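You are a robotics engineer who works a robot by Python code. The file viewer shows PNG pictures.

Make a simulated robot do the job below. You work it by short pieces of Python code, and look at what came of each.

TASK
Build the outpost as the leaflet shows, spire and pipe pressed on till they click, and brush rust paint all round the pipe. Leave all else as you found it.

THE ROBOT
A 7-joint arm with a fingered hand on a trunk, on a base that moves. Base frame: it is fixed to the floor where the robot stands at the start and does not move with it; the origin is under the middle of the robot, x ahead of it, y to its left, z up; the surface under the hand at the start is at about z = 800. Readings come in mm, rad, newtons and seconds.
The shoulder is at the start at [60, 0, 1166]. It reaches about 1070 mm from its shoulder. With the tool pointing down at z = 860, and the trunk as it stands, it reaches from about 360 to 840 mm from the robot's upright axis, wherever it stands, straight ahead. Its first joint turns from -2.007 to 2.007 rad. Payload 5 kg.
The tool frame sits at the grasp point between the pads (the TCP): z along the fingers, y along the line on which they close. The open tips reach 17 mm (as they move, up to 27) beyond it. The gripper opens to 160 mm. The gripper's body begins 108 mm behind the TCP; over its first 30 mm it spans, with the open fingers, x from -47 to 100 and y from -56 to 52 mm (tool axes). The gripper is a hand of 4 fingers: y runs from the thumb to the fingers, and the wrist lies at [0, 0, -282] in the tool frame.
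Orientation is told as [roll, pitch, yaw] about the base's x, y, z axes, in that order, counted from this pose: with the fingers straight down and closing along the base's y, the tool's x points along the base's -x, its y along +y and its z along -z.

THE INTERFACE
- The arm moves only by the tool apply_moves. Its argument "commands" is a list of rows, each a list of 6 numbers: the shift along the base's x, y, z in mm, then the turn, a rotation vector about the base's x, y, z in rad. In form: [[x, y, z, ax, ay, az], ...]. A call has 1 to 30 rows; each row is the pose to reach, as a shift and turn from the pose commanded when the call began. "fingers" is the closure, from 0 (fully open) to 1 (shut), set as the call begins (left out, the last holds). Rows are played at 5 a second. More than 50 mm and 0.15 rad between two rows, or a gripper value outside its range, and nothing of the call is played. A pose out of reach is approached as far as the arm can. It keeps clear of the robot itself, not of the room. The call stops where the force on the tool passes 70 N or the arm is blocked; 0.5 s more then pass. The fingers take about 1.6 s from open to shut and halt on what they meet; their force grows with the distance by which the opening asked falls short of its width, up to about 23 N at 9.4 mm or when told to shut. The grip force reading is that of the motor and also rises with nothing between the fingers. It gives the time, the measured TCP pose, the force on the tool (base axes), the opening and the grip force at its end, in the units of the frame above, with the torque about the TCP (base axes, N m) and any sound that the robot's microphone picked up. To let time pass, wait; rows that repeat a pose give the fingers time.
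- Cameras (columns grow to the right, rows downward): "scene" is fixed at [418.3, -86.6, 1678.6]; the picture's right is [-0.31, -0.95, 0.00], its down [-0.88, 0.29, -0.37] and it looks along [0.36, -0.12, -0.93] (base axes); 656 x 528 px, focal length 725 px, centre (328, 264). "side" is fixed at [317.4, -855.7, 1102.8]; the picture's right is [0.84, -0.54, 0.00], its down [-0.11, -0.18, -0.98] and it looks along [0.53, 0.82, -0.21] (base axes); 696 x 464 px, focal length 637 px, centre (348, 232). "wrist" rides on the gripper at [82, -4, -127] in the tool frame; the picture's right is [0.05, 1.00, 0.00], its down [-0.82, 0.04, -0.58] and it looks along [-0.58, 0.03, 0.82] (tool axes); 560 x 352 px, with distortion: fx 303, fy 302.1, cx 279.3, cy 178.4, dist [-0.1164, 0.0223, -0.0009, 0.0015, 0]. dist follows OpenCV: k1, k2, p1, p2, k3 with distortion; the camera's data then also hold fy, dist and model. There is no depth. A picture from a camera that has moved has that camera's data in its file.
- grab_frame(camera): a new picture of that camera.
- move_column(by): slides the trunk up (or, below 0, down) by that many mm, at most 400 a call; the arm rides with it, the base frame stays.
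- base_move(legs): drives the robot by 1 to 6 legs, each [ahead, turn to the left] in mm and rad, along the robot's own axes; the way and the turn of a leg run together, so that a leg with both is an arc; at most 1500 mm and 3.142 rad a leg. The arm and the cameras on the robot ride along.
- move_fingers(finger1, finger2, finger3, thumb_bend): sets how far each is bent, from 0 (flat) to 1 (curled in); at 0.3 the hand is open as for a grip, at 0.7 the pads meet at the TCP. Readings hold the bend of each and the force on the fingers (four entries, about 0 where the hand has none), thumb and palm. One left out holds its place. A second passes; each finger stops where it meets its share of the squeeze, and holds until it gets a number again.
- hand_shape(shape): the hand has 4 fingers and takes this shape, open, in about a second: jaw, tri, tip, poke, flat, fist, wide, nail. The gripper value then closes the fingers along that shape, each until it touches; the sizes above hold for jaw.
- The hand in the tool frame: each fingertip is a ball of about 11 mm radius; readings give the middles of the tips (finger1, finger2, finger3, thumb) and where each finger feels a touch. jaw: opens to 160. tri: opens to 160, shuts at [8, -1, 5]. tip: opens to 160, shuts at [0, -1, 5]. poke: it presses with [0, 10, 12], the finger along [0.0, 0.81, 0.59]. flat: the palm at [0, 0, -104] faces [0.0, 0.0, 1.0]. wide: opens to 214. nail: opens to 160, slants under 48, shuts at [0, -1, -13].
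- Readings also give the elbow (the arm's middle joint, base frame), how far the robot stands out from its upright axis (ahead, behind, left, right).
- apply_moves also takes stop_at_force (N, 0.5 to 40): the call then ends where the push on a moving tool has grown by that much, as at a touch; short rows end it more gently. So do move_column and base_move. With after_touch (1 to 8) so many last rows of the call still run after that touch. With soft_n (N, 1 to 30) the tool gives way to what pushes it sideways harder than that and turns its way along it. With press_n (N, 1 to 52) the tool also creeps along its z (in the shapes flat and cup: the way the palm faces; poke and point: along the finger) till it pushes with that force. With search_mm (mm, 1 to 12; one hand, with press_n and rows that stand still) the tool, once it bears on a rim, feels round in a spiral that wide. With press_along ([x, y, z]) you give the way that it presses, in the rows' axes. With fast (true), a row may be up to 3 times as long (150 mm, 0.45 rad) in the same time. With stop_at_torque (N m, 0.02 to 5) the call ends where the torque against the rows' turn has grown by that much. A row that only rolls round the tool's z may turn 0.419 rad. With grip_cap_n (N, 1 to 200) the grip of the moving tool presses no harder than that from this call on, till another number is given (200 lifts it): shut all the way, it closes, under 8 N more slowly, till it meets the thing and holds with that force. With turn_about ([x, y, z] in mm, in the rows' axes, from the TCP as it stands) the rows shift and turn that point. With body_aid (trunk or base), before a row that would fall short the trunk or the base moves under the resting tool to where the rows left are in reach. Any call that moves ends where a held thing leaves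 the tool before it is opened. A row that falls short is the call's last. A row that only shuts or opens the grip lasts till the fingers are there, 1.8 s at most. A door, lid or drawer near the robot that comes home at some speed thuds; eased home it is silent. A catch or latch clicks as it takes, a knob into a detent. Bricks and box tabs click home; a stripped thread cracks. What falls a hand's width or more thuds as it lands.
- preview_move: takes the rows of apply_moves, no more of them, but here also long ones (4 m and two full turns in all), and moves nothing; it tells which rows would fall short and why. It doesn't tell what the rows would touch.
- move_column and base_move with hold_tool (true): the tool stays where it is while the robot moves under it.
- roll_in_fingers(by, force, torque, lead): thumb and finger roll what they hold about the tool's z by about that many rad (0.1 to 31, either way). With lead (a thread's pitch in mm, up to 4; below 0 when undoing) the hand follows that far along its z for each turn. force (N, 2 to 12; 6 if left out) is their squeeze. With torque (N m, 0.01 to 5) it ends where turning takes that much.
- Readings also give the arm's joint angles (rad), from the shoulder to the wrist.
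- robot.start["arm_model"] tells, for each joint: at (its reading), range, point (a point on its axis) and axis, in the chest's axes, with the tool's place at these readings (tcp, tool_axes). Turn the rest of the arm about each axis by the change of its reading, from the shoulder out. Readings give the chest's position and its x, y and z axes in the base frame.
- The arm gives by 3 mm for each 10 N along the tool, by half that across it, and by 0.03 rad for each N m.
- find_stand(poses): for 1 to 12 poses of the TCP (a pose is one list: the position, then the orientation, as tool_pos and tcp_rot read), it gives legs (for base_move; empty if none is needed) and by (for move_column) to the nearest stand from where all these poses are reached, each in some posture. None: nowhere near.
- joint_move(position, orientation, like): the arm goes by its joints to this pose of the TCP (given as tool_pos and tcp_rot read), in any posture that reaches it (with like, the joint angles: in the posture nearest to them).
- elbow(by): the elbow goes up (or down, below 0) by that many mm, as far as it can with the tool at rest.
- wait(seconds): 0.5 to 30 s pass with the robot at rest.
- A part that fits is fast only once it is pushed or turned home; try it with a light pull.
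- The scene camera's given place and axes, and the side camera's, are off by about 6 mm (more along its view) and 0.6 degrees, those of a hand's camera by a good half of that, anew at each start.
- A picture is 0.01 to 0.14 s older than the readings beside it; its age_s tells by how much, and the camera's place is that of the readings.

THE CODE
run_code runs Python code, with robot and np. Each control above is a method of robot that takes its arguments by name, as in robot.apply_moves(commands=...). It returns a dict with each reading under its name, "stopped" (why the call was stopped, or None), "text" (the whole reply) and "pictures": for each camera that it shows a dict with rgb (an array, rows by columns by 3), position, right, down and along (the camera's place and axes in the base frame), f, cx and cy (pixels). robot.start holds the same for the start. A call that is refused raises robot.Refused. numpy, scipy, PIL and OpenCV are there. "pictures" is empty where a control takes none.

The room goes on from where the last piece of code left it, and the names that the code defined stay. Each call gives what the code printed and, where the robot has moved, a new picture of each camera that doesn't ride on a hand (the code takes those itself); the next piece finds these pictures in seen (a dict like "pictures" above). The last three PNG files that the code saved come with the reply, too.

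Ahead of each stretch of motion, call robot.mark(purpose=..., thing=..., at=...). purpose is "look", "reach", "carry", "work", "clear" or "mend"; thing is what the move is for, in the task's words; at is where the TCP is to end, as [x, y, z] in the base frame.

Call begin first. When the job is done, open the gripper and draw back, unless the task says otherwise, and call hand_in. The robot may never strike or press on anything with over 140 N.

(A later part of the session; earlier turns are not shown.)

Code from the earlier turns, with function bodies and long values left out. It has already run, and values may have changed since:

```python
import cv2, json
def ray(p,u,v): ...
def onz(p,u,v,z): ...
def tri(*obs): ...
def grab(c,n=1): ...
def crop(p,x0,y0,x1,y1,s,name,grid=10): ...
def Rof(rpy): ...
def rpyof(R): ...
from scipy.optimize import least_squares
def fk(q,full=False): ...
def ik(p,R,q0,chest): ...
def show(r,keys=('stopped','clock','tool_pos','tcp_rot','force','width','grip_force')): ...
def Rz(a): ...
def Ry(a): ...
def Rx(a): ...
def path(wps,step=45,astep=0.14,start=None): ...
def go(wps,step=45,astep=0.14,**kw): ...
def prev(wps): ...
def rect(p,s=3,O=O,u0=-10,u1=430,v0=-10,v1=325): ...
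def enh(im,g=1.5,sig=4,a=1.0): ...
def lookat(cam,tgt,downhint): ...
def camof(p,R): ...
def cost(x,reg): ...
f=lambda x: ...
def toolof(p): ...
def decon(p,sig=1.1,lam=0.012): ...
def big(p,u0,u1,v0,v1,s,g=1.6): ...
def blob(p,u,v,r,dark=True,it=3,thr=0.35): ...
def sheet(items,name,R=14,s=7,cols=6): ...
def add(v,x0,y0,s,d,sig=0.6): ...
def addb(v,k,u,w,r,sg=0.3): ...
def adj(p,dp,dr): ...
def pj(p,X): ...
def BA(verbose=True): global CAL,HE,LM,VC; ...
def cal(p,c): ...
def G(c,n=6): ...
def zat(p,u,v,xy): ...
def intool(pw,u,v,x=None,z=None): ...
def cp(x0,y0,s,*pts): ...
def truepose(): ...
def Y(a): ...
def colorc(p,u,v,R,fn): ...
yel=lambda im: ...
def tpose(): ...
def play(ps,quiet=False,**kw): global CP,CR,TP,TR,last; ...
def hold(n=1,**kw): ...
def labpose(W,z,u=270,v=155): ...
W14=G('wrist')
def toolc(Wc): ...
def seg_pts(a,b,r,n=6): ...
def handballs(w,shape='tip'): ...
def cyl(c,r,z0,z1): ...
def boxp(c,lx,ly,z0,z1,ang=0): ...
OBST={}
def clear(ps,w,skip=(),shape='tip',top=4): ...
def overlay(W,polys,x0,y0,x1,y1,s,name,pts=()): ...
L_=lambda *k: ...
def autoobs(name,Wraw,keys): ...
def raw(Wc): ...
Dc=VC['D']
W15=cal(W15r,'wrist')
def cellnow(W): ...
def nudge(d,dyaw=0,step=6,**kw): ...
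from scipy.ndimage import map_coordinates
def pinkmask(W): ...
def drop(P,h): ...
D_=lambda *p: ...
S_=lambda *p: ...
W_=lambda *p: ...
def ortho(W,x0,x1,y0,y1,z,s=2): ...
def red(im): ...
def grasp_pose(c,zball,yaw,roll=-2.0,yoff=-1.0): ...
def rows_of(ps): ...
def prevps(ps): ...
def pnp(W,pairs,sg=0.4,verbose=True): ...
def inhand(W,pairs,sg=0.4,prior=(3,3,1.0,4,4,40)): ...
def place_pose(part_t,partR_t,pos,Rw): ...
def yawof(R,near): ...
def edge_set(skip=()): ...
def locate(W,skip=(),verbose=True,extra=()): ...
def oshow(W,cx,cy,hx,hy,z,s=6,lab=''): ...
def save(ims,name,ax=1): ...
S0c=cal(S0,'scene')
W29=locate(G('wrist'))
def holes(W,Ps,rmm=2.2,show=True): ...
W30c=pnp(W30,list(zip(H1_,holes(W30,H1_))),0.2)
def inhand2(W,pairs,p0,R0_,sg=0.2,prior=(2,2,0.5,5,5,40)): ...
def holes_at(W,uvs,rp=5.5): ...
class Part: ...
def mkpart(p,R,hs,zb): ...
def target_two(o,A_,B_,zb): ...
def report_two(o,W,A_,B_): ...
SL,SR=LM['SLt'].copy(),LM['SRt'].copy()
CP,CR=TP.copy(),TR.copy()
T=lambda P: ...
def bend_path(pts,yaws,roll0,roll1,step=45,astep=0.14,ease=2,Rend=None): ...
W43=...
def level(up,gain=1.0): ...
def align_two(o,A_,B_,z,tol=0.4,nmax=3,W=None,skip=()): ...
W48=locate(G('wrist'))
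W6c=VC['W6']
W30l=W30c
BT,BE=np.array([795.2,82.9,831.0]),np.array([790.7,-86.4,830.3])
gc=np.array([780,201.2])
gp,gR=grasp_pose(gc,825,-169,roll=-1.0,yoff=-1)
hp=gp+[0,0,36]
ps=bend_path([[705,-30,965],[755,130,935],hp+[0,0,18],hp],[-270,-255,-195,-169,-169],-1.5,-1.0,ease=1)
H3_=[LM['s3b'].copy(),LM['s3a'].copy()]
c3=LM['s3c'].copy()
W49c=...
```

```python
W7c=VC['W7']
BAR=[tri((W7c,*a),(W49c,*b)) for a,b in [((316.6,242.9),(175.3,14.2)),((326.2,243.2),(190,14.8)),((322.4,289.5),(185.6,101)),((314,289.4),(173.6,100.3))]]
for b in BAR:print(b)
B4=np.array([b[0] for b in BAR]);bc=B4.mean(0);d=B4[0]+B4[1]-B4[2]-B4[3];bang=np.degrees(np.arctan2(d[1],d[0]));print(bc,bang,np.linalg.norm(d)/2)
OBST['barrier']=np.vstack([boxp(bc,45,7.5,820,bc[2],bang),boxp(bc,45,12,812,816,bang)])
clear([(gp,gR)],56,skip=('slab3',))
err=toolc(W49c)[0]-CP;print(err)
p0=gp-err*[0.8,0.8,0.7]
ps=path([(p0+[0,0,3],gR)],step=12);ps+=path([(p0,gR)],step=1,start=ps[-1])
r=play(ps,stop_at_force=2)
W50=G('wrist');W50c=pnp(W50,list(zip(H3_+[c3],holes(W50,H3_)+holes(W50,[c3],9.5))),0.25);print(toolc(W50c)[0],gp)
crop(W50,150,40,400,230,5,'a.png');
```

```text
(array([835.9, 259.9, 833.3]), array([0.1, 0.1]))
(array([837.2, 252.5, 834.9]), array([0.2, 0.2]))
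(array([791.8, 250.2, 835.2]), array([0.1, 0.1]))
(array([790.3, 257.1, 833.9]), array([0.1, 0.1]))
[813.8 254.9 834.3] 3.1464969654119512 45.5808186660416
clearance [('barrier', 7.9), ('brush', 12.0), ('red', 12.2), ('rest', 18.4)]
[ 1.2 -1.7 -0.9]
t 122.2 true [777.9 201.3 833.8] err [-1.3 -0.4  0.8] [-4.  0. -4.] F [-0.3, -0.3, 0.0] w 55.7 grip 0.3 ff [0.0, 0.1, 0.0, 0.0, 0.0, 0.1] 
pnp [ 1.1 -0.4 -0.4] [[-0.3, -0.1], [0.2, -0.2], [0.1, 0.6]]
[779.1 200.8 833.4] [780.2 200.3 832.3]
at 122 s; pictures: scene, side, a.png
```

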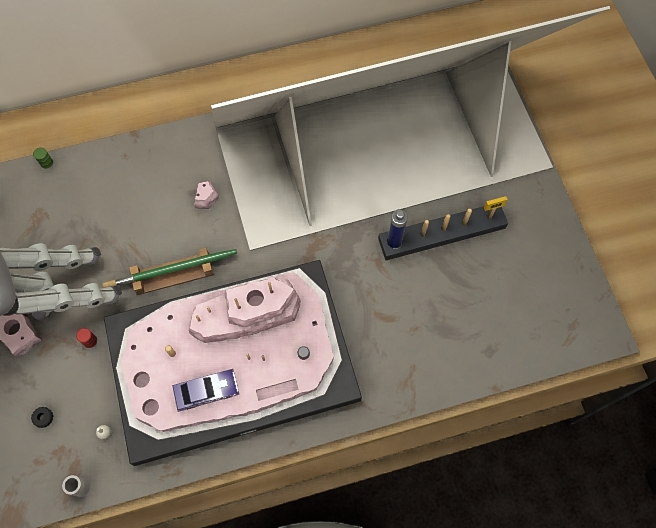

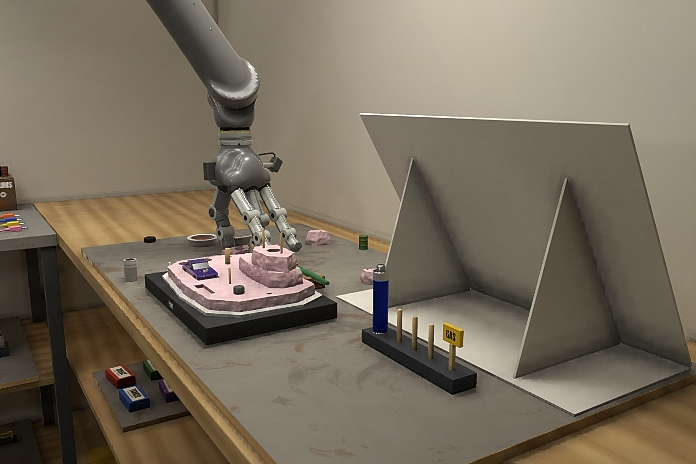

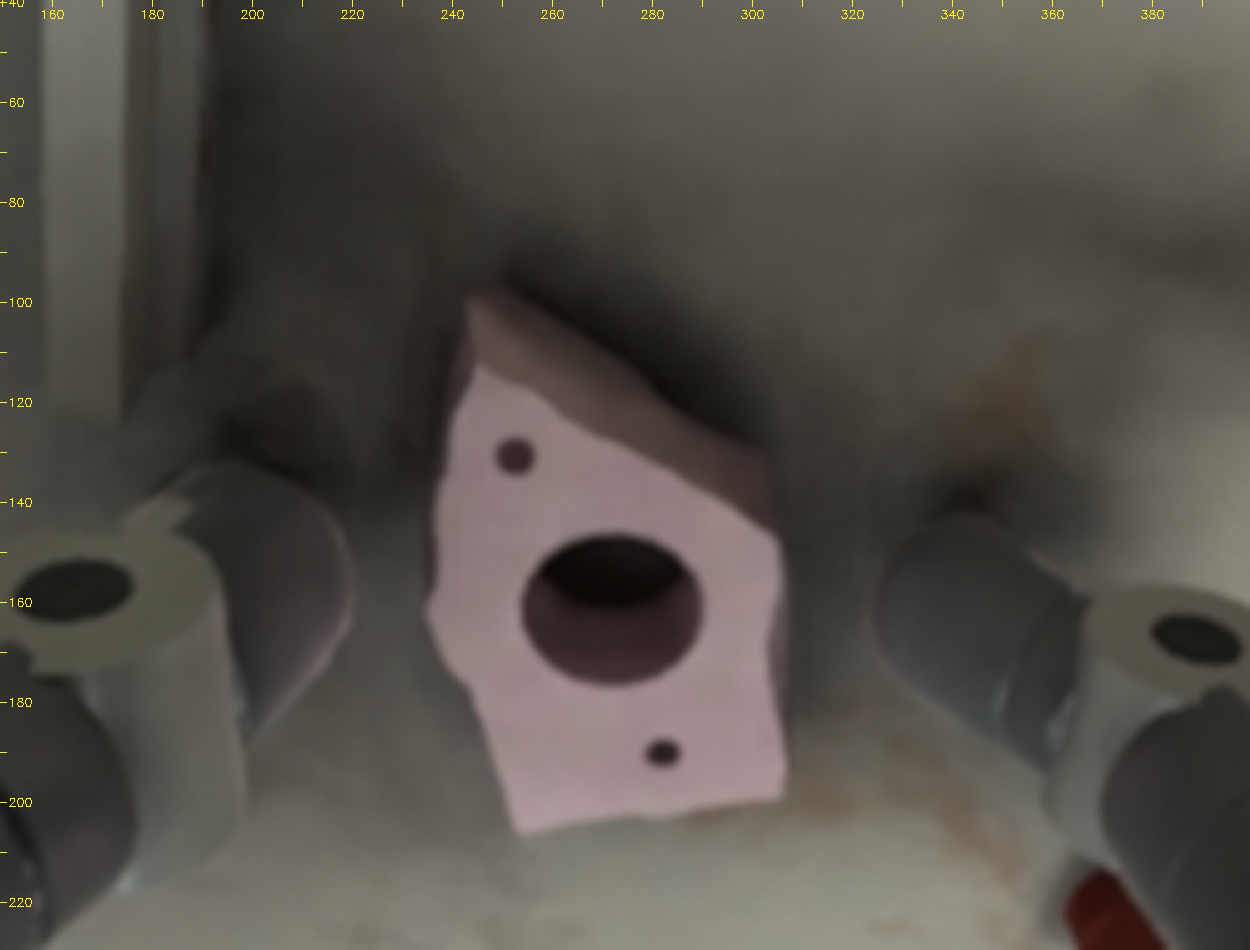

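```python
r=nudge([1.0,-0.2,-2.0],0,step=0.7,stop_at_force=1.5)
W50=G('wrist');W50c=pnp(W50,list(zip(H3_+[c3],holes(W50,H3_)+holes(W50,[c3],9.5))),0.25);print(toolc(W50c)[0],gp)
r=hold(1,fingers=1.0,grip_cap_n=6);print(r['fingertips'])
W=G('wrist');uvh=holes_at(W,holes(W50c,H3_));print(holes(W50c,H3_),uvh)
robot.mark(purpose='carry',thing='top foam slab',at=[699,-91,914])
r=go([(CP+[0,0,14],None)],step=5);print(r['fingertips'])
W51=G('wrist');uvh=holes_at(W51,uvh);print(uvh)
crop(W51,190,80,350,230,6,'a.png');
```

```text
t 123.2 true [779.7 201.3 832.8] err [-0.5 -0.2  1.8] [-5. -0. -2.] F [-0.2, 0.9, 0.4] w 55.7 grip 0.0 ff [0.1, 0.0, 0.0, 0.0, 0.0, 0.0] 
pnp [ 0.6 -0.4 -0.3] [[-0.1, -0.1], [0.2, -0.4], [0.0, 0.6]]
[780.3 200.9 832.5] [780.2 200.3 832.3]
t 124.9 true [780.2 199.8 831.5] err [-0.  -1.7  0.6] [-7. -2. -4.] F [-0.8, 0.3, 0.1] w 36.0 grip 6.2 ff [0.0, 4.3, 0.0, 0.0, 4.4, 0.0] 
   >> mean force: [-0.17, 0.37, -0.09]
   >> touch: [-, [-1.7, 19.6, 7.0], -, [-1.0, -19.2, 6.0]]
[[30.6, 112.1, -5.0], [0.2, 26.8, 5.9], [-30.3, 113.8, -6.4], [-0.4, -30.3, 3.9]]
[(252.0103984437322, 133.7889101927141), (281.6947304774818, 192.93066803473928)] [(254.77210377217833, 133.9484866557328), (282.70774800868935, 193.7472845763939)]
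t 126.0 true [777.7 199.7 845.4] err [-2.5 -1.8  0.5] [-4. -1. -5.] F [-0.1, -0.7, 0.6] w 36.0 grip 6.6 ff [0.1, 4.3, 0.1, 0.0, 4.4, 0.0] 
   >> touch: [-, [-1.5, 19.2, 6.3], -, [-1.5, -19.3, 6.1]]
[[29.8, 94.5, 4.1], [0.2, 26.8, 5.9], [-30.3, 94.0, 3.4], [-0.4, -30.3, 3.9]]
[(254.79534105500719, 133.8276631344116), (282.7043821383967, 193.71545966296813)]
at 126 s; pictures: scene, side, a.png
```

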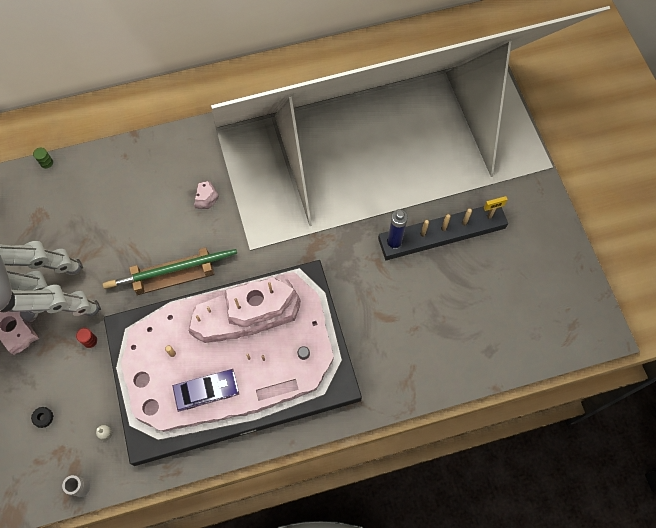

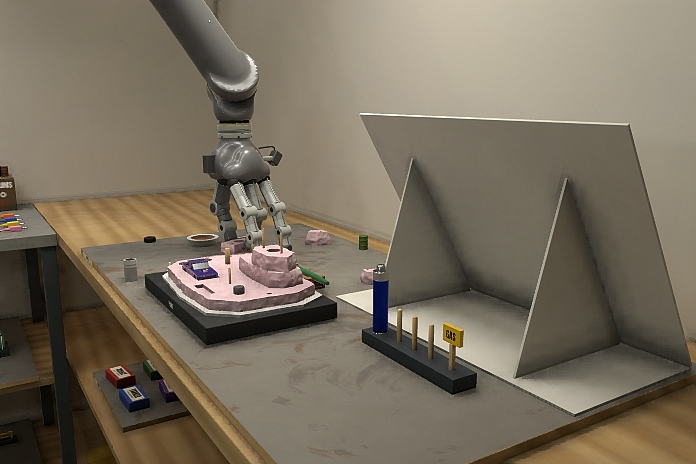

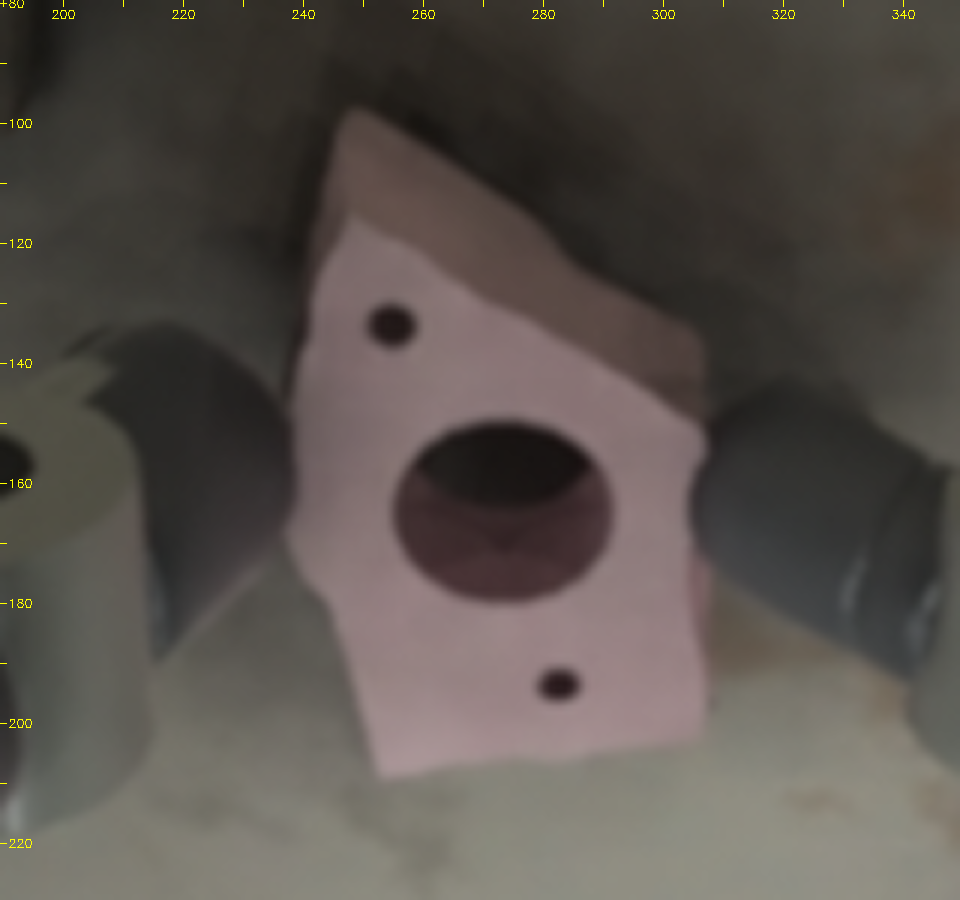

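```python
p50,R50=toolc(W50c)
p,R=inhand2(W51,list(zip(H3_,uvh)),p50-[0,0,0.3],R50,prior=(2,2,0.6,4,4,40))
sl=mkpart(p,R,H3_,811)
pp,pR=target_two(sl,SL,SR,927);ya=yawof(pR,-105);print(pp,np.degrees(rpyof(pR)))
del OBST['slab3']
ps=bend_path([[770,190,890],[725,60,945],pp+[2,25,10],pp],[-169,-165,-130,ya-1,ya],-1,-1,step=30,Rend=pR)
clear(ps,38);clear([(pp-[0,0,35],pR)],46,skip=('slab2',));print(len(ps))
if prevps(ps):
    r=play(ps);print(r['joint angles'])
    if not r['stopped']:
        W52=locate(G('wrist'));print(holes_at(W52,uvh),uvh);e,da,zb,up=report_two(sl,W52,SL,SR)
        crop(W52,0,0,560,352,2.4,'a.png',20)
        D=G('side');p,R=toolc(W52);overlay(D,[],210,175,330,295,8,'b.png',pts=[p+R@x for x in sl.bot+sl.top]+[SL,SR])
```

```text
inhand [-0.3  1.  -0.4  0.8 -1.2 28. ] [[0.0, 0.1], [-0.0, -0.1]]
[699.8 -87.2 947.8] [   1.3    0.1 -104. ]
clearance [('red', 16.3), ('barrier', 18.0), ('skL', 22.2), ('foam', 24.5)]
clearance [('skL', 17.1), ('skR', 22.0), ('slab1', 23.4), ('pkL', 30.9)]
14
every row is in reach
t 129.3 true [700.2 -86.8 949.3] err [0.4 0.4 1.6] [ 2. -3. -6.] F [0.2, -0.5, 0.1] w 36.0 grip 6.0 ff [0.0, 4.3, 0.1, 0.0, 4.4, 0.0] 
   >> touch: [-, [-1.1, 19.4, 7.0], -, [-1.1, -19.2, 6.4]]
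[0.037, 0.585, -0.178, 2.119, 0.108, 0.499, -0.274]
locate [-1.4 -0.7 -0.8] [-0.4 -1.4  0.6] [('rSa', -0.1, 0.1)] {'bB': (9, -0.1), 'bF': (9, -0.1), 'bL': (3, -0.4), 'bR': (3, -0.2)}
[(254.78996662520473, 133.68458355398468), (282.70682386008747, 193.73165209244226)] [(254.79534105500719, 133.8276631344116), (282.7043821383967, 193.71545966296813)]
bottom z 927.8 927.7 off [1.  0.2] [1.3 0.3] dyaw 0.39 tilt [-2. -2.]
at 129 s; pictures: scene, side, a.png, b.png
```

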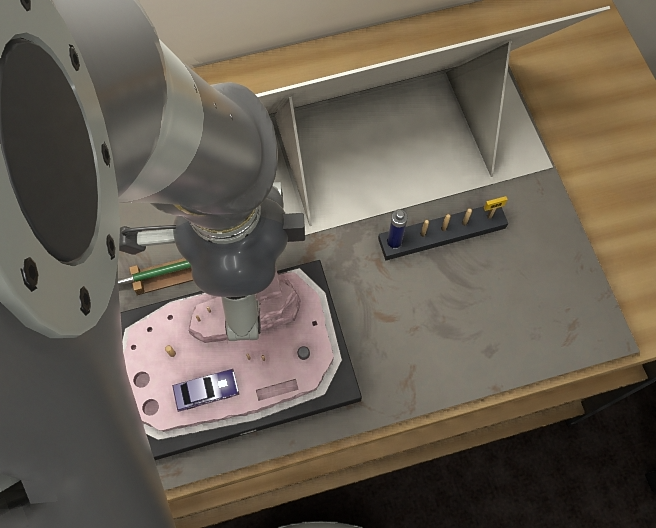

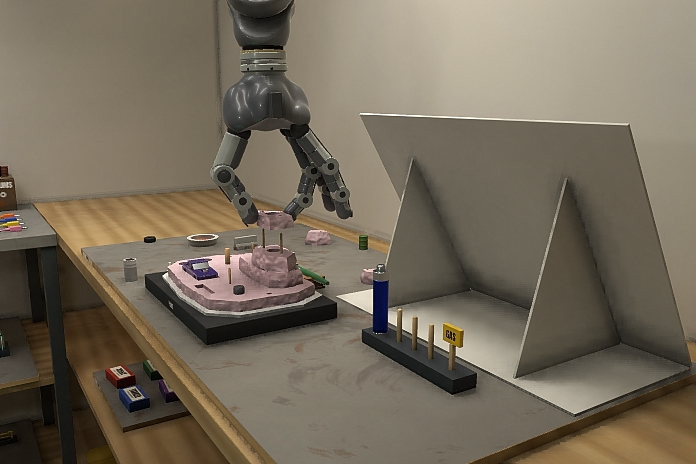

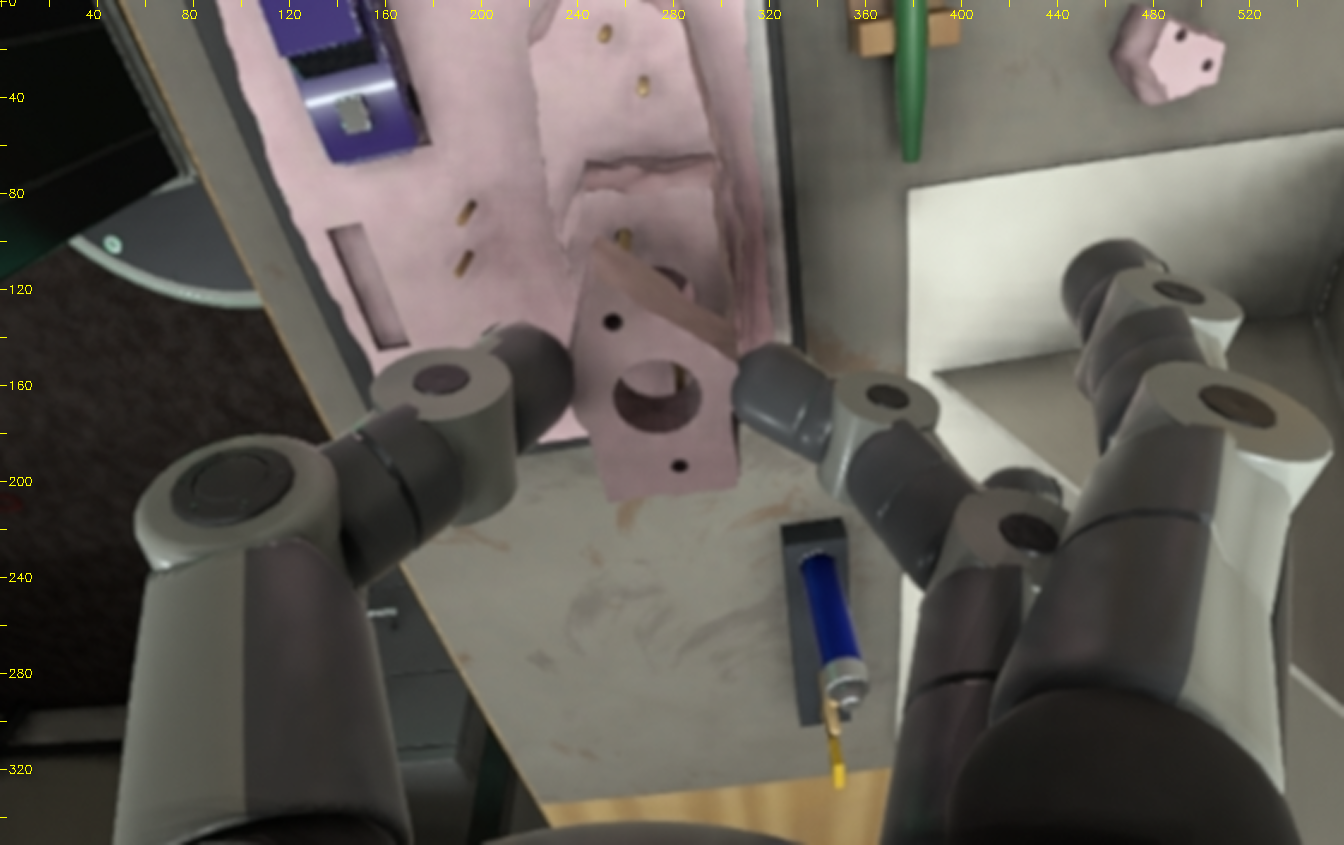

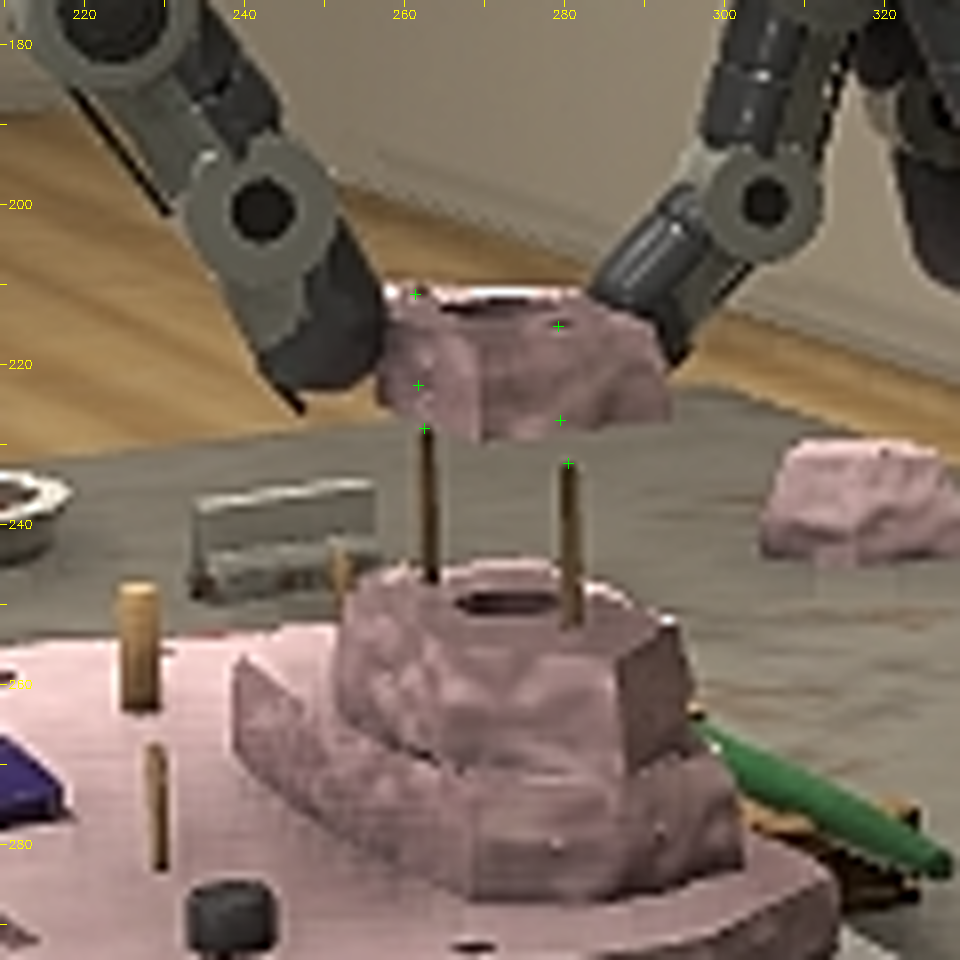

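```python
e,da,zb=align_two(sl,SL,SR,922.3,W=W52,nmax=2)
W53=locate(G('wrist'));D=G('side',10);p,R=toolc(W53);report_two(sl,W53,SL,SR)
zz=lambda P,z:np.array([P[0],P[1],z])
overlay(W53,[np.array([zz(SL,892.5),zz(SL,920)]),np.array([zz(SR,892.5),zz(SR,920)])],170,70,330,210,7,'a.png',pts=L_('PLb','PRb','PLt','PRt'))
c3t=sl.R0.T@(c3-sl.p0)
overlay(D,[],250,205,300,245,20,'b.png',pts=[p+R@x for x in sl.top+[c3t]]+[SL,SR])
```

```text
bottom z 927.8 927.7 off [1.  0.2] [1.3 0.3] dyaw 0.39 tilt [-2. -2.]
bottom z 921.7 921.7 off [0.6 0.6] [0.5 0.7] dyaw -0.11 tilt [-4. -1.]
bottom z 921.8 921.8 off [-0.9 -0. ] [-1. -0.] dyaw -0.1 tilt [-3.  0.]
locate [-1.6 -0.2 -0.2] [-0.4 -1.3  0.4] [('rSa', -0.1, 0.1)] {'bB': (9, -0.1), 'bF': (9, -0.1), 'bL': (3, -0.4), 'bR': (3, -0.3)}
bottom z 921.8 921.8 off [-0.9 -0. ] [-1.  0.] dyaw -0.1 tilt [-3.  0.]
at 130 s; pictures: scene, side, a.png, b.png
```

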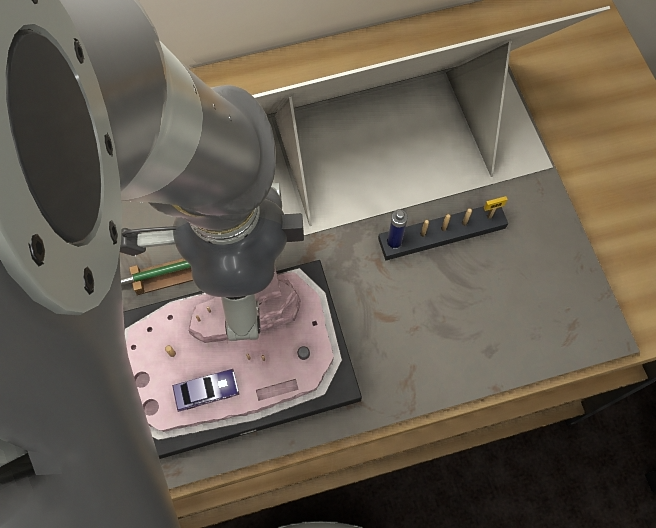

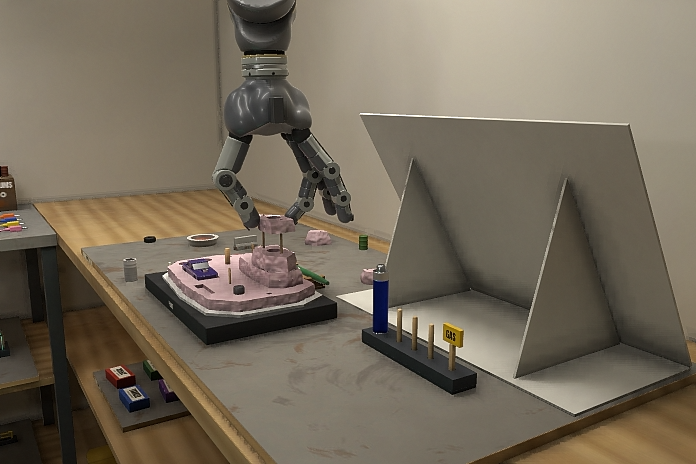

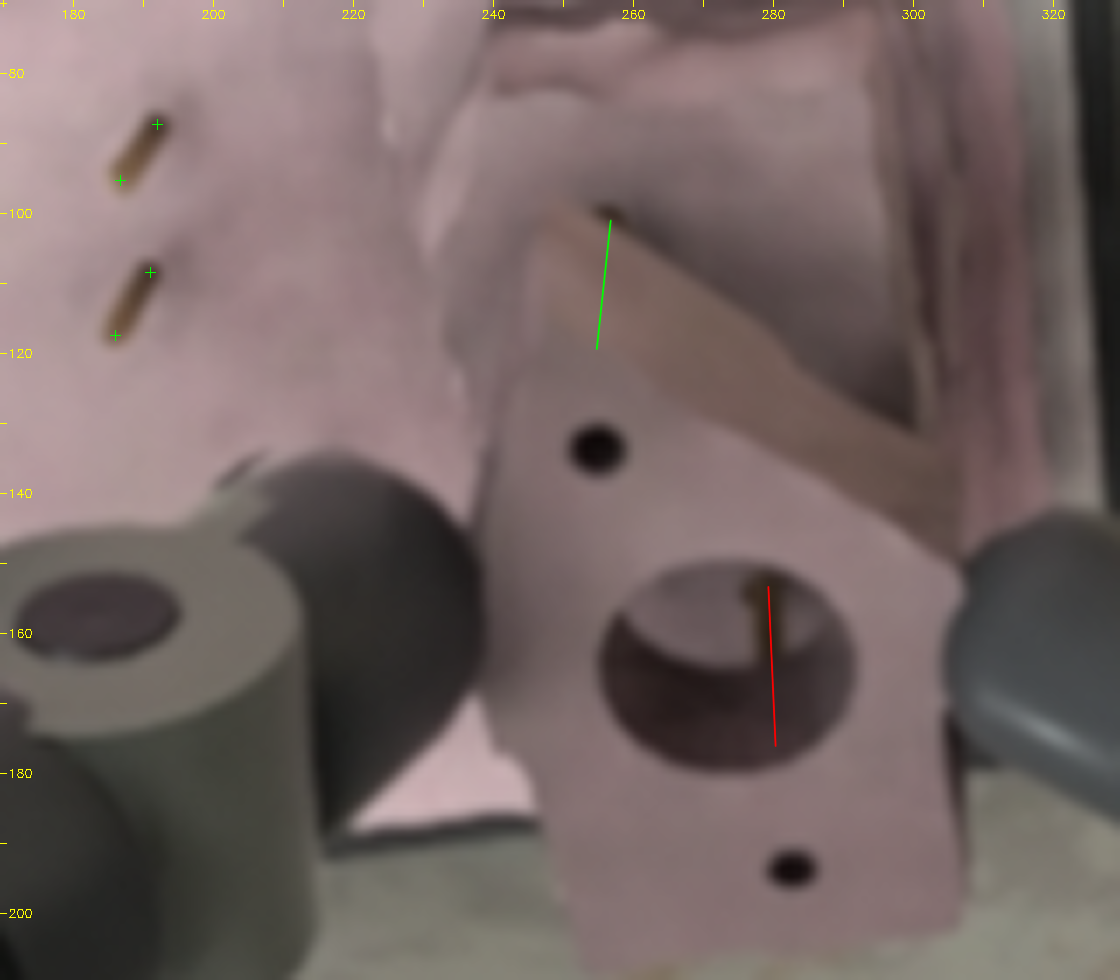

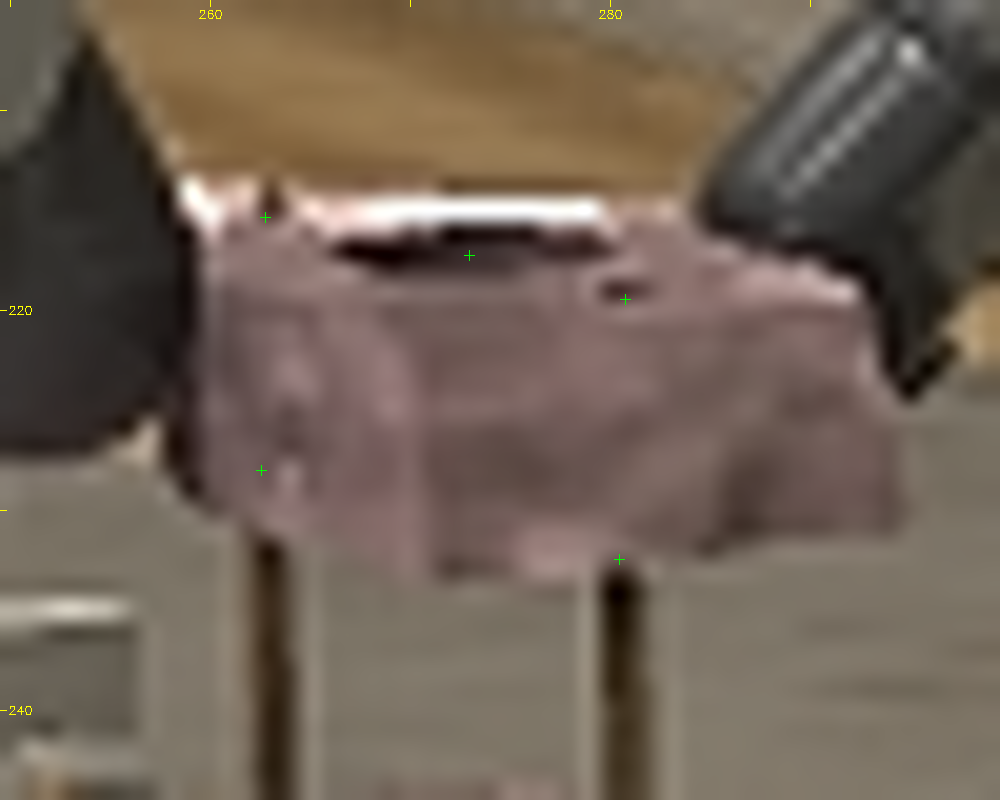

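```python
robot.mark(purpose='work',thing='top foam slab',at=[700,-87,914])
p0=CP+[-0.6,0,-0.7];p1=p0+[0,0,-7]
ps=path([(p0,None),(p1,None)],step=1.2)
r=play(ps,stop_at_force=3)
W=locate(G('wrist'));e,da,zb,up=report_two(sl,W,SL,SR);print(holes_at(W,uvh))
if zb<917:
    p0=CP+[*(e*0.6),-4];p1=CP+[*(e*0.6),897-zb]
    ps=path([(p0,None),(p1,None)],step=4)+path([(p1+[0,0,-7.5],None)],step=1.25,start=(p1,CR))
    r=play(ps,stop_at_force=4.5)
    W=locate(G('wrist'));e,da,zb,up=report_two(sl,W,SL,SR)
crop(W,190,80,350,230,5,'a.png');D=G('side');crop(D,210,205,330,305,8,'b.png');
```

```text
t 132.1 true [699.5 -86.6 935.1] err [-1.5 -0.3  0.7] [ 3. -7. -2.] F [0.0, 0.6, 0.2] w 36.0 grip 6.0 ff [0.0, 4.4, 0.1, 0.0, 4.3, 0.0] 
   >> touch: [-, [-0.9, 18.8, 6.6], -, [-1.3, -19.1, 6.1]]
locate [-0.3 -0.2 -0.7] [-0.1 -1.1  0. ] [('Q', 1.1, -0.2), ('rSa', -0.1, 0.1)] {'bB': (9, -0.1), 'bF': (9, -0.2), 'bL': (3, -0.3), 'bR': (2, -0.4)}
bottom z 913.7 913.6 off [ 0.8 -0.4] [ 0.7 -0.4] dyaw -0.14 tilt [-4. -1.]
[(254.8991364835692, 133.47025665627248), (282.8557896878989, 194.17886148779903)]
t 135.2 true [701.2 -87.5 914.1] err [-0.2 -1.   0. ] [ 3. -6. -2.] F [-1.1, 0.4, 0.3] w 36.0 grip 5.8 ff [0.0, 4.7, 0.0, 0.0, 5.1, 0.1] STOP stopped in row 12: the force on the tool changed by as much as was ask
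   >> touch: [-, [-1.4, 19.0, 6.8], -, [-1.3, -19.1, 5.3]]
locate [-0.7  0.3 -1.3] [-0.2 -2.1  0.1] [('Q', 0.2, 0.0), ('rSa', -0.1, 0.1)] {'bB': (9, -0.2), 'bF': (9, -0.2), 'bL': (3, -0.6), 'bR': (3, -0.2)}
bottom z 892.1 892.0 off [-0.3 -0.1] [-0.4 -0.1] dyaw -0.12 tilt [-2. -2.]
at 135 s; pictures: scene, side, a.png, b.png
```

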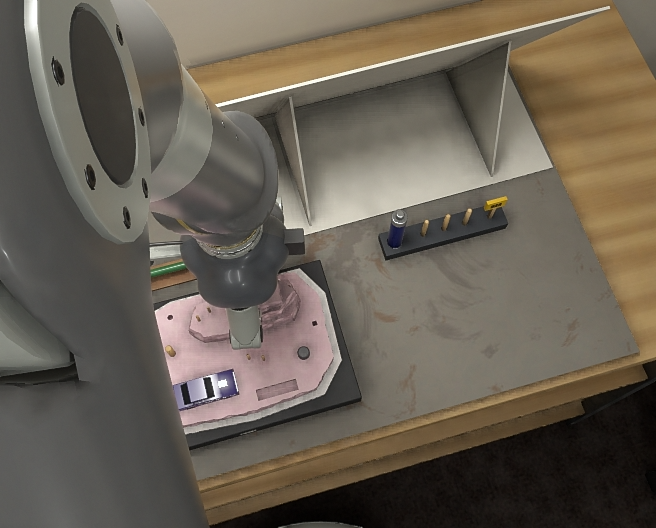

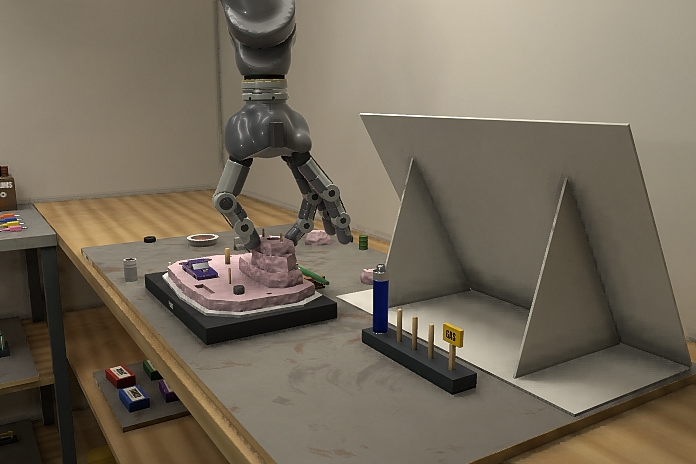

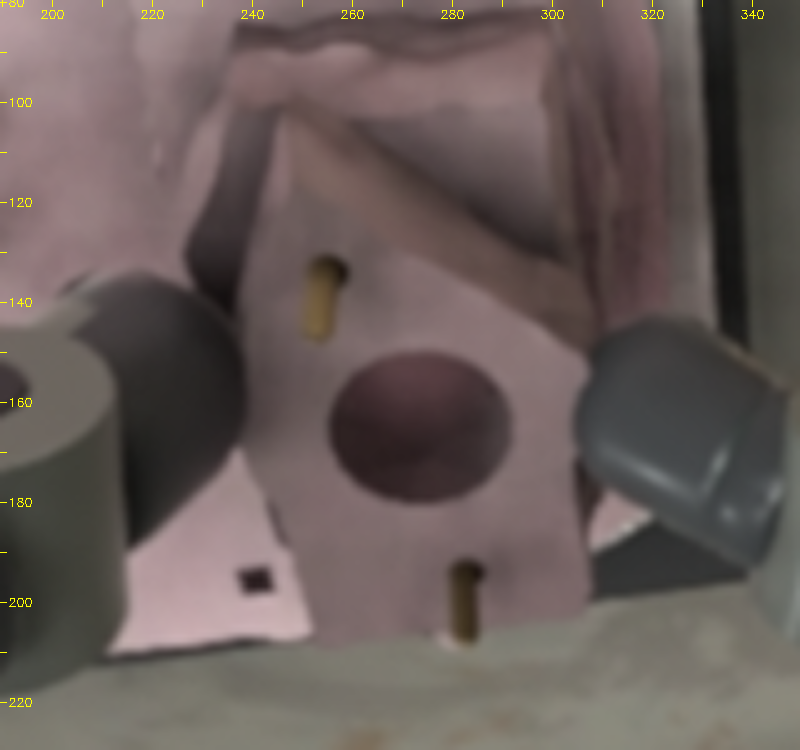

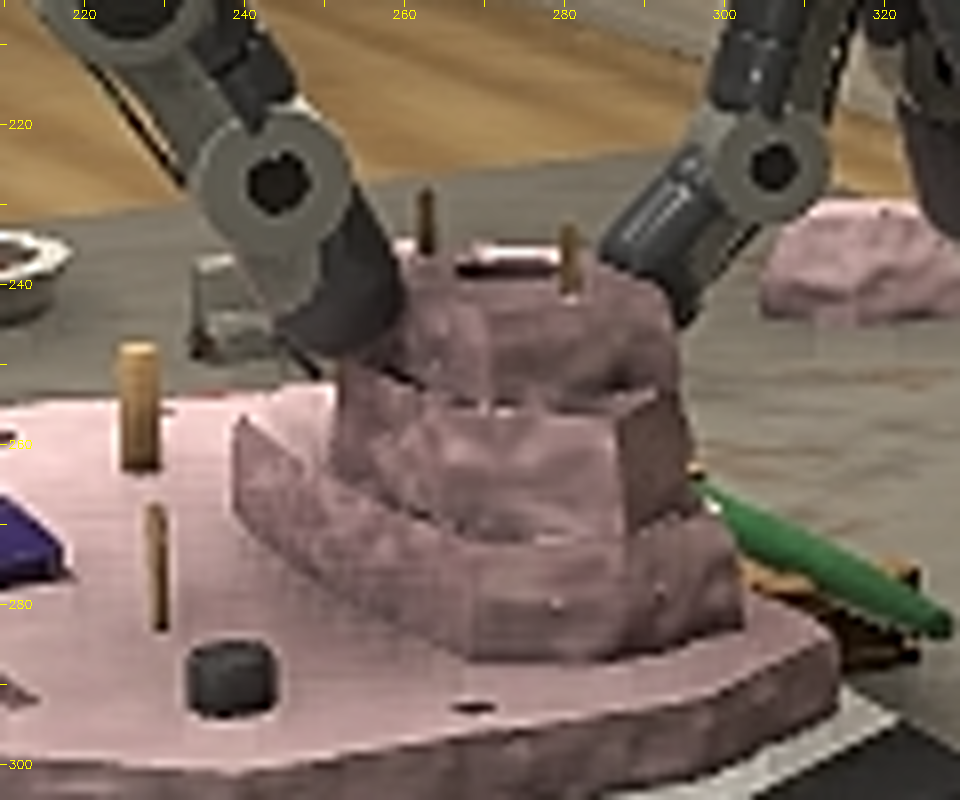

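```python
robot.mark(purpose='clear',thing='top foam slab',at=[700,-87,960])
r=play([(CP.copy(),CR.copy())]*2+path([(CP+[0,0,46],None)],step=16),fingers=1-52/160)
W54=locate(G('wrist',8));D54=G('side',10);S54=G('scene',8)
OBST['slab3']=boxp((699,-88),40,62,895,908,9)
crop(D54,355,255,485,400,8,'a.png',5);crop(S54,370,190,515,265,9,'b.png',5);crop(W54,220,0,400,345,3.2,'c.png');
```

```text
t 137.5 true [699.4 -87.4 958.9] err [-1.9 -0.9 -1.2] [ 4. -8. -1.] F [-0.4, -0.4, 0.4] w 52.6 grip 0.1 ff [0.0, 0.0, 0.0, 0.0, 0.0, 0.0] 
locate [-0.4 -0.3 -1. ] [-0.3 -1.2  0.5] [('Q', 0.2, 0.0), ('rSa', -0.1, 0.1)] {'bB': (9, -0.1), 'bF': (9, -0.1), 'bL': (3, -0.6), 'bR': (3, -0.1)}
at 138 s; pictures: scene, side, a.png, b.png, c.png
```

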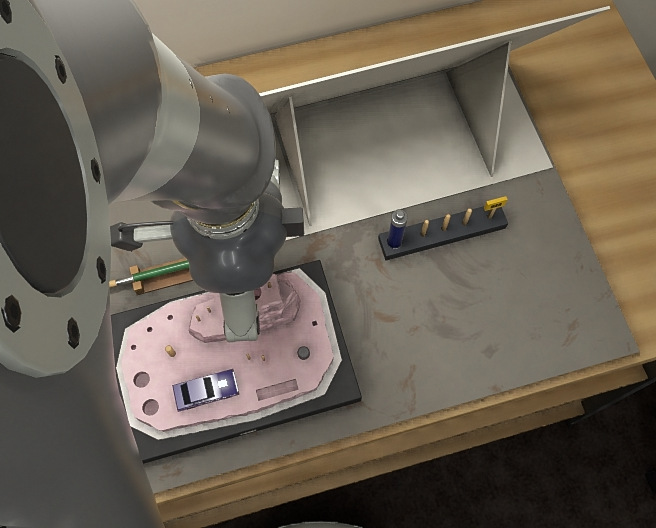

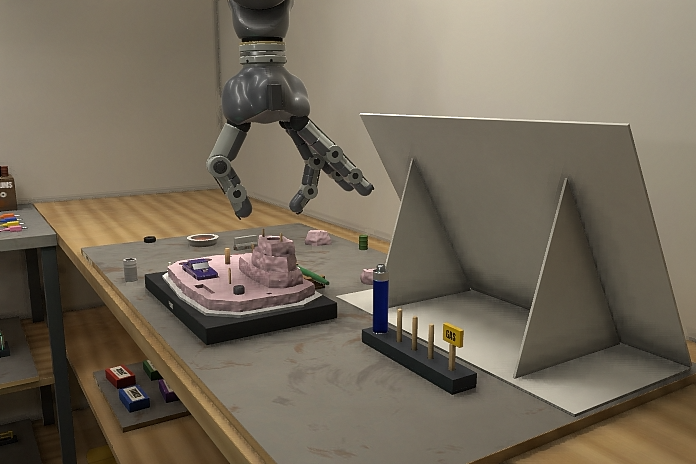

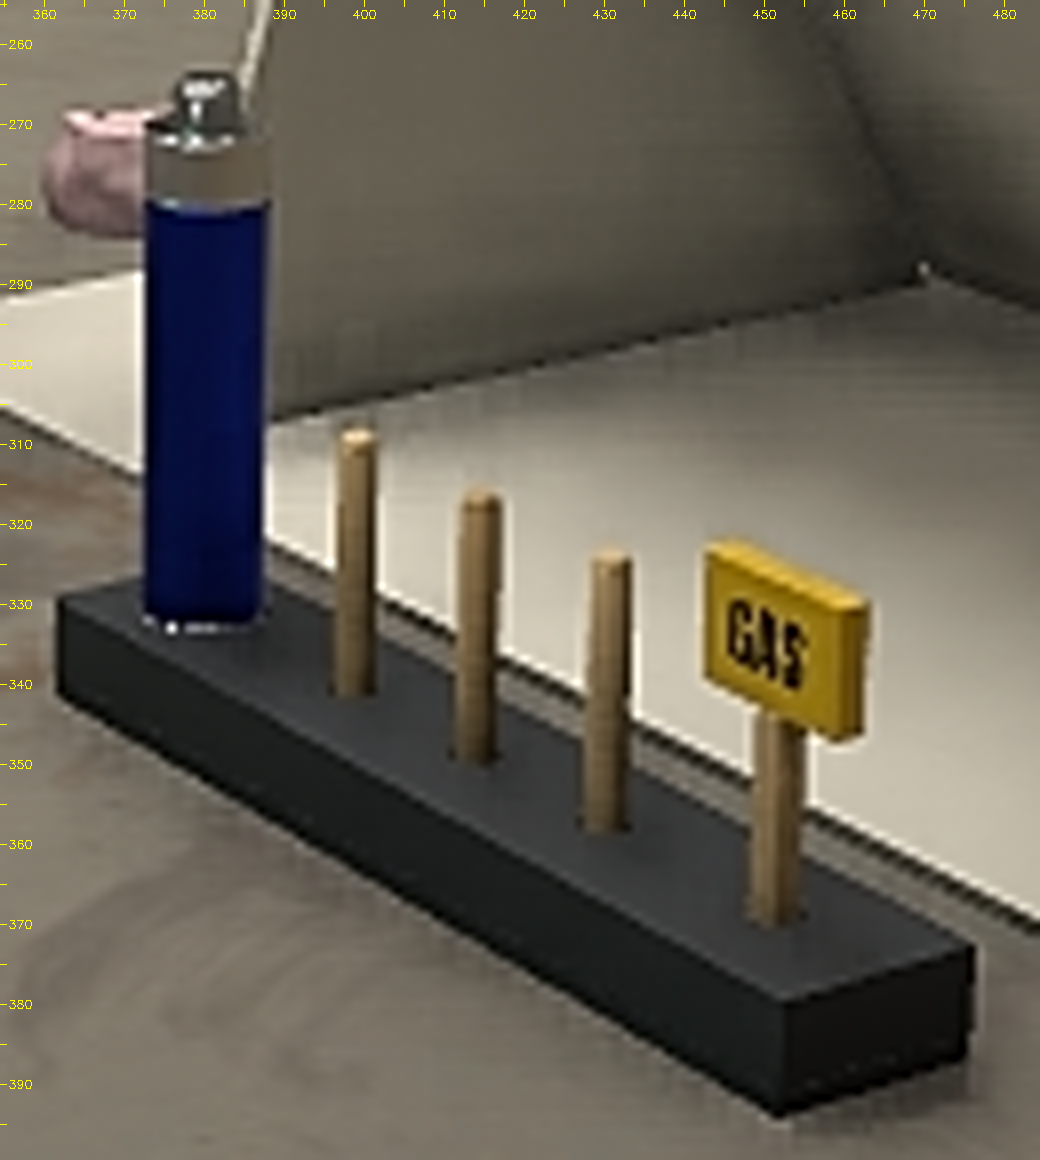

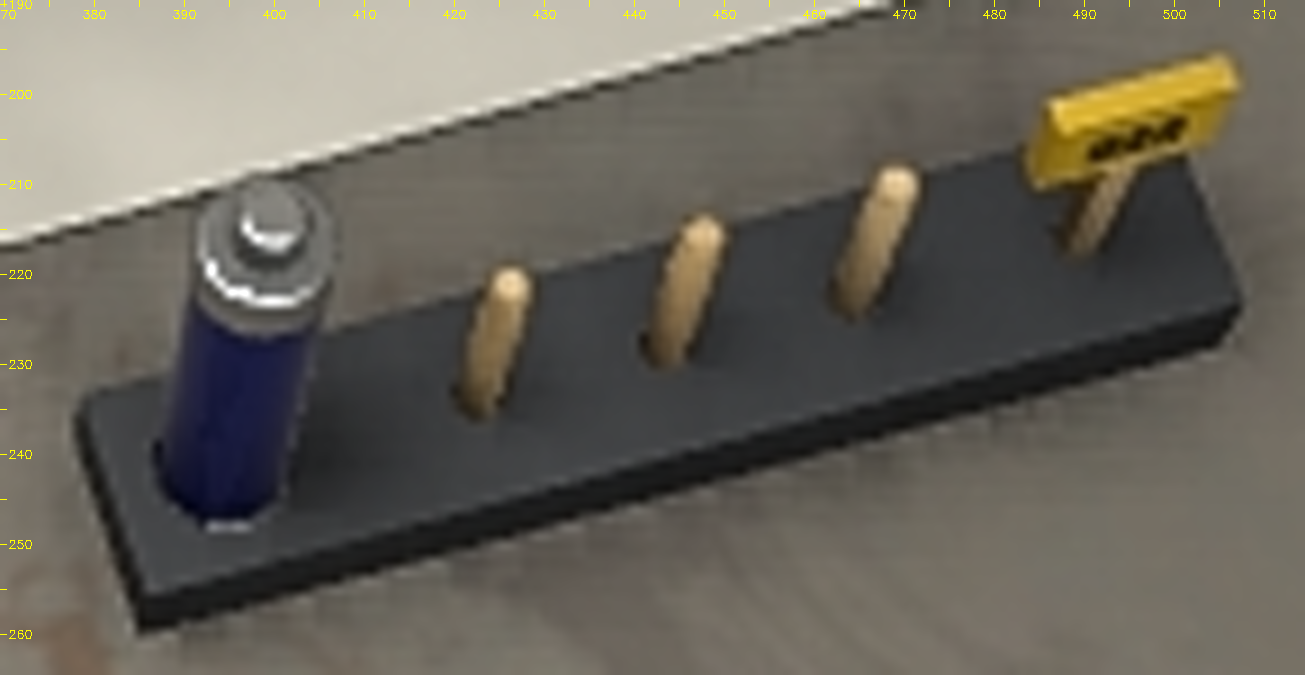

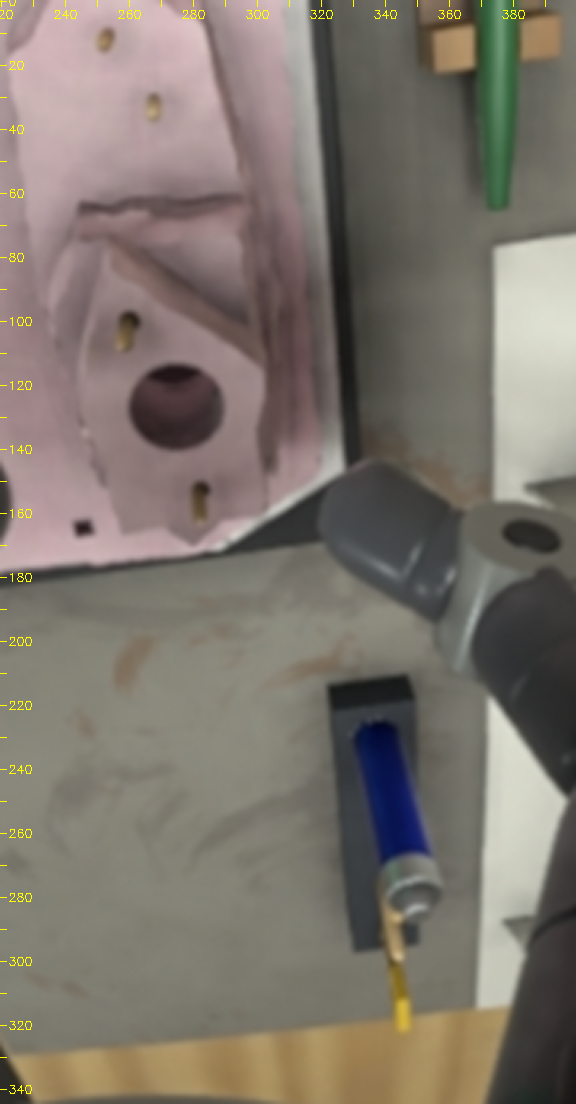

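```python
D_=lambda *p:cp(355,255,8,*p)[0];S_=lambda *p:cp(370,190,9,*p)[0]
RK={}
for nm,d,s in [('nub',(207,80),(272,213)),('shoulder',(208,127),(266,240)),('p1t',(357,437),(510,283)),('p2t',(481,496),(703,231)),('p3t',(612,558),(897,183)),('p1b',(353,692),(479,400)),('p2b',(476,759),(665,350)),('p3b',(605,826),(852,299)),('sgL',(720,543),(1052,118)),('sgR',(857,601),(1230,72)),('sgb',(776,919),(1082,238)),('rFL',(56,600),(143,599)),('rFR',(783,1003),(1242,302)),('rFRb',(780,1117),(1222,345)),('towb',(202,610),(220,468))]:
    X,e=tri((D54,*D_(d)),(S54,*S_(s)));RK[nm]=X;print(nm,X,e)
TW=RK['shoulder'];dep=(TW-D54['position'])@D54['along'];print('dia',(270-144)/8*dep/D54['f'],'nub',(240-176)/8*dep/D54['f'],'post',(500-459)/8*((RK['p2t']-D54['position'])@D54['along'])/D54['f'])
print('silver/blue z',zat(D54,*D_((207,203)),TW))
def circfit(W,c0,z,r0,n=24,win=3.0,sign=-1,arc=None):
    """fit a horizontal circle to edges; sign=-1: darker inside"""
    g=W['rgb'].astype('f8').mean(2);c=np.array([c0[0],c0[1],z],float);r_=r0
    for it in range(2):
        pts=[]
        for a in (np.linspace(0,2*np.pi,n,endpoint=False) if arc is None else np.radians(np.linspace(*arc,n))):
            e=np.array([np.cos(a),np.sin(a),0]);s=np.arange(-win,win+.01,0.1);uv=pj(W,c+(r_+s)[:,None]*e)
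            pr=map_coordinates(g,[uv[:,1],uv[:,0]],order=1);gr=-sign*cv2.GaussianBlur(np.gradient(pr)[:,None],(0,0),3.0)[:,0];i=gr.argmax()
            w=np.clip(gr-0.6*gr[i],0,None)*(abs(s-s[i])<1.2)
            if gr[i]>0 and 2<i<len(s)-3:pts.append(c+(r_+(w@s)/w.sum())*e)
        P=np.array(pts);s=least_squares(lambda x:np.hypot(P[:,0]-x[0],P[:,1]-x[1])-x[2],[c[0],c[1],r_],loss='soft_l1',f_scale=0.15);c[:2]=s.x[:2];r_=s.x[2]
    return c,round(r_,2),round(float(np.median(abs(s.fun))),2),len(P)
print(circfit(W54,(700.8,-90.6),908.3,9.5), 'expected',(SL+SR)/2+2.0*np.array([.986,.165,0]))
```

```text
nub [ 743.9 -279.8  907.1] [0.1 0.1]
shoulder [ 743.9 -279.7  899.8] [0.2 0.2]
p1t [ 742.7 -317.7  863.7] [0.2 0.2]
p2t [ 742.2 -345.7  863.3] [0.1 0.1]
p3t [ 741.2 -373.7  863.2] [0. 0.]
p1b [ 742.3 -317.9  825.6] [0. 0.]
p2b [ 741.9 -345.9  825.2] [0. 0.]
p3b [ 741.  -374.   825.6] [0. 0.]
sgL [ 740.7 -394.6  871.6] [0.2 0.2]
sgR [ 739.9 -420.4  872. ] [0.4 0.4]
sgb [ 739.9 -408.7  825.6] [0.2 0.2]
rFL [ 728.6 -263.   824.9] [0.3 0.3]
rFR [ 724.  -426.9  825.2] [0.1 0.1]
rFRb [ 723.9 -427.3  810.3] [0. 0.]
towb [ 743.7 -279.7  825.5] [0.1 0.1]
dia 18.349497162272936 nub 9.320379510995776 post 5.592370900681336
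silver/blue z 888.416593849176
(array([701.3, -90.8, 908.3]), 9.69, 0.03, 24) expected [700.8 -90.4 920.1]
at 138 s; pictures: none, as the robot has not moved
```

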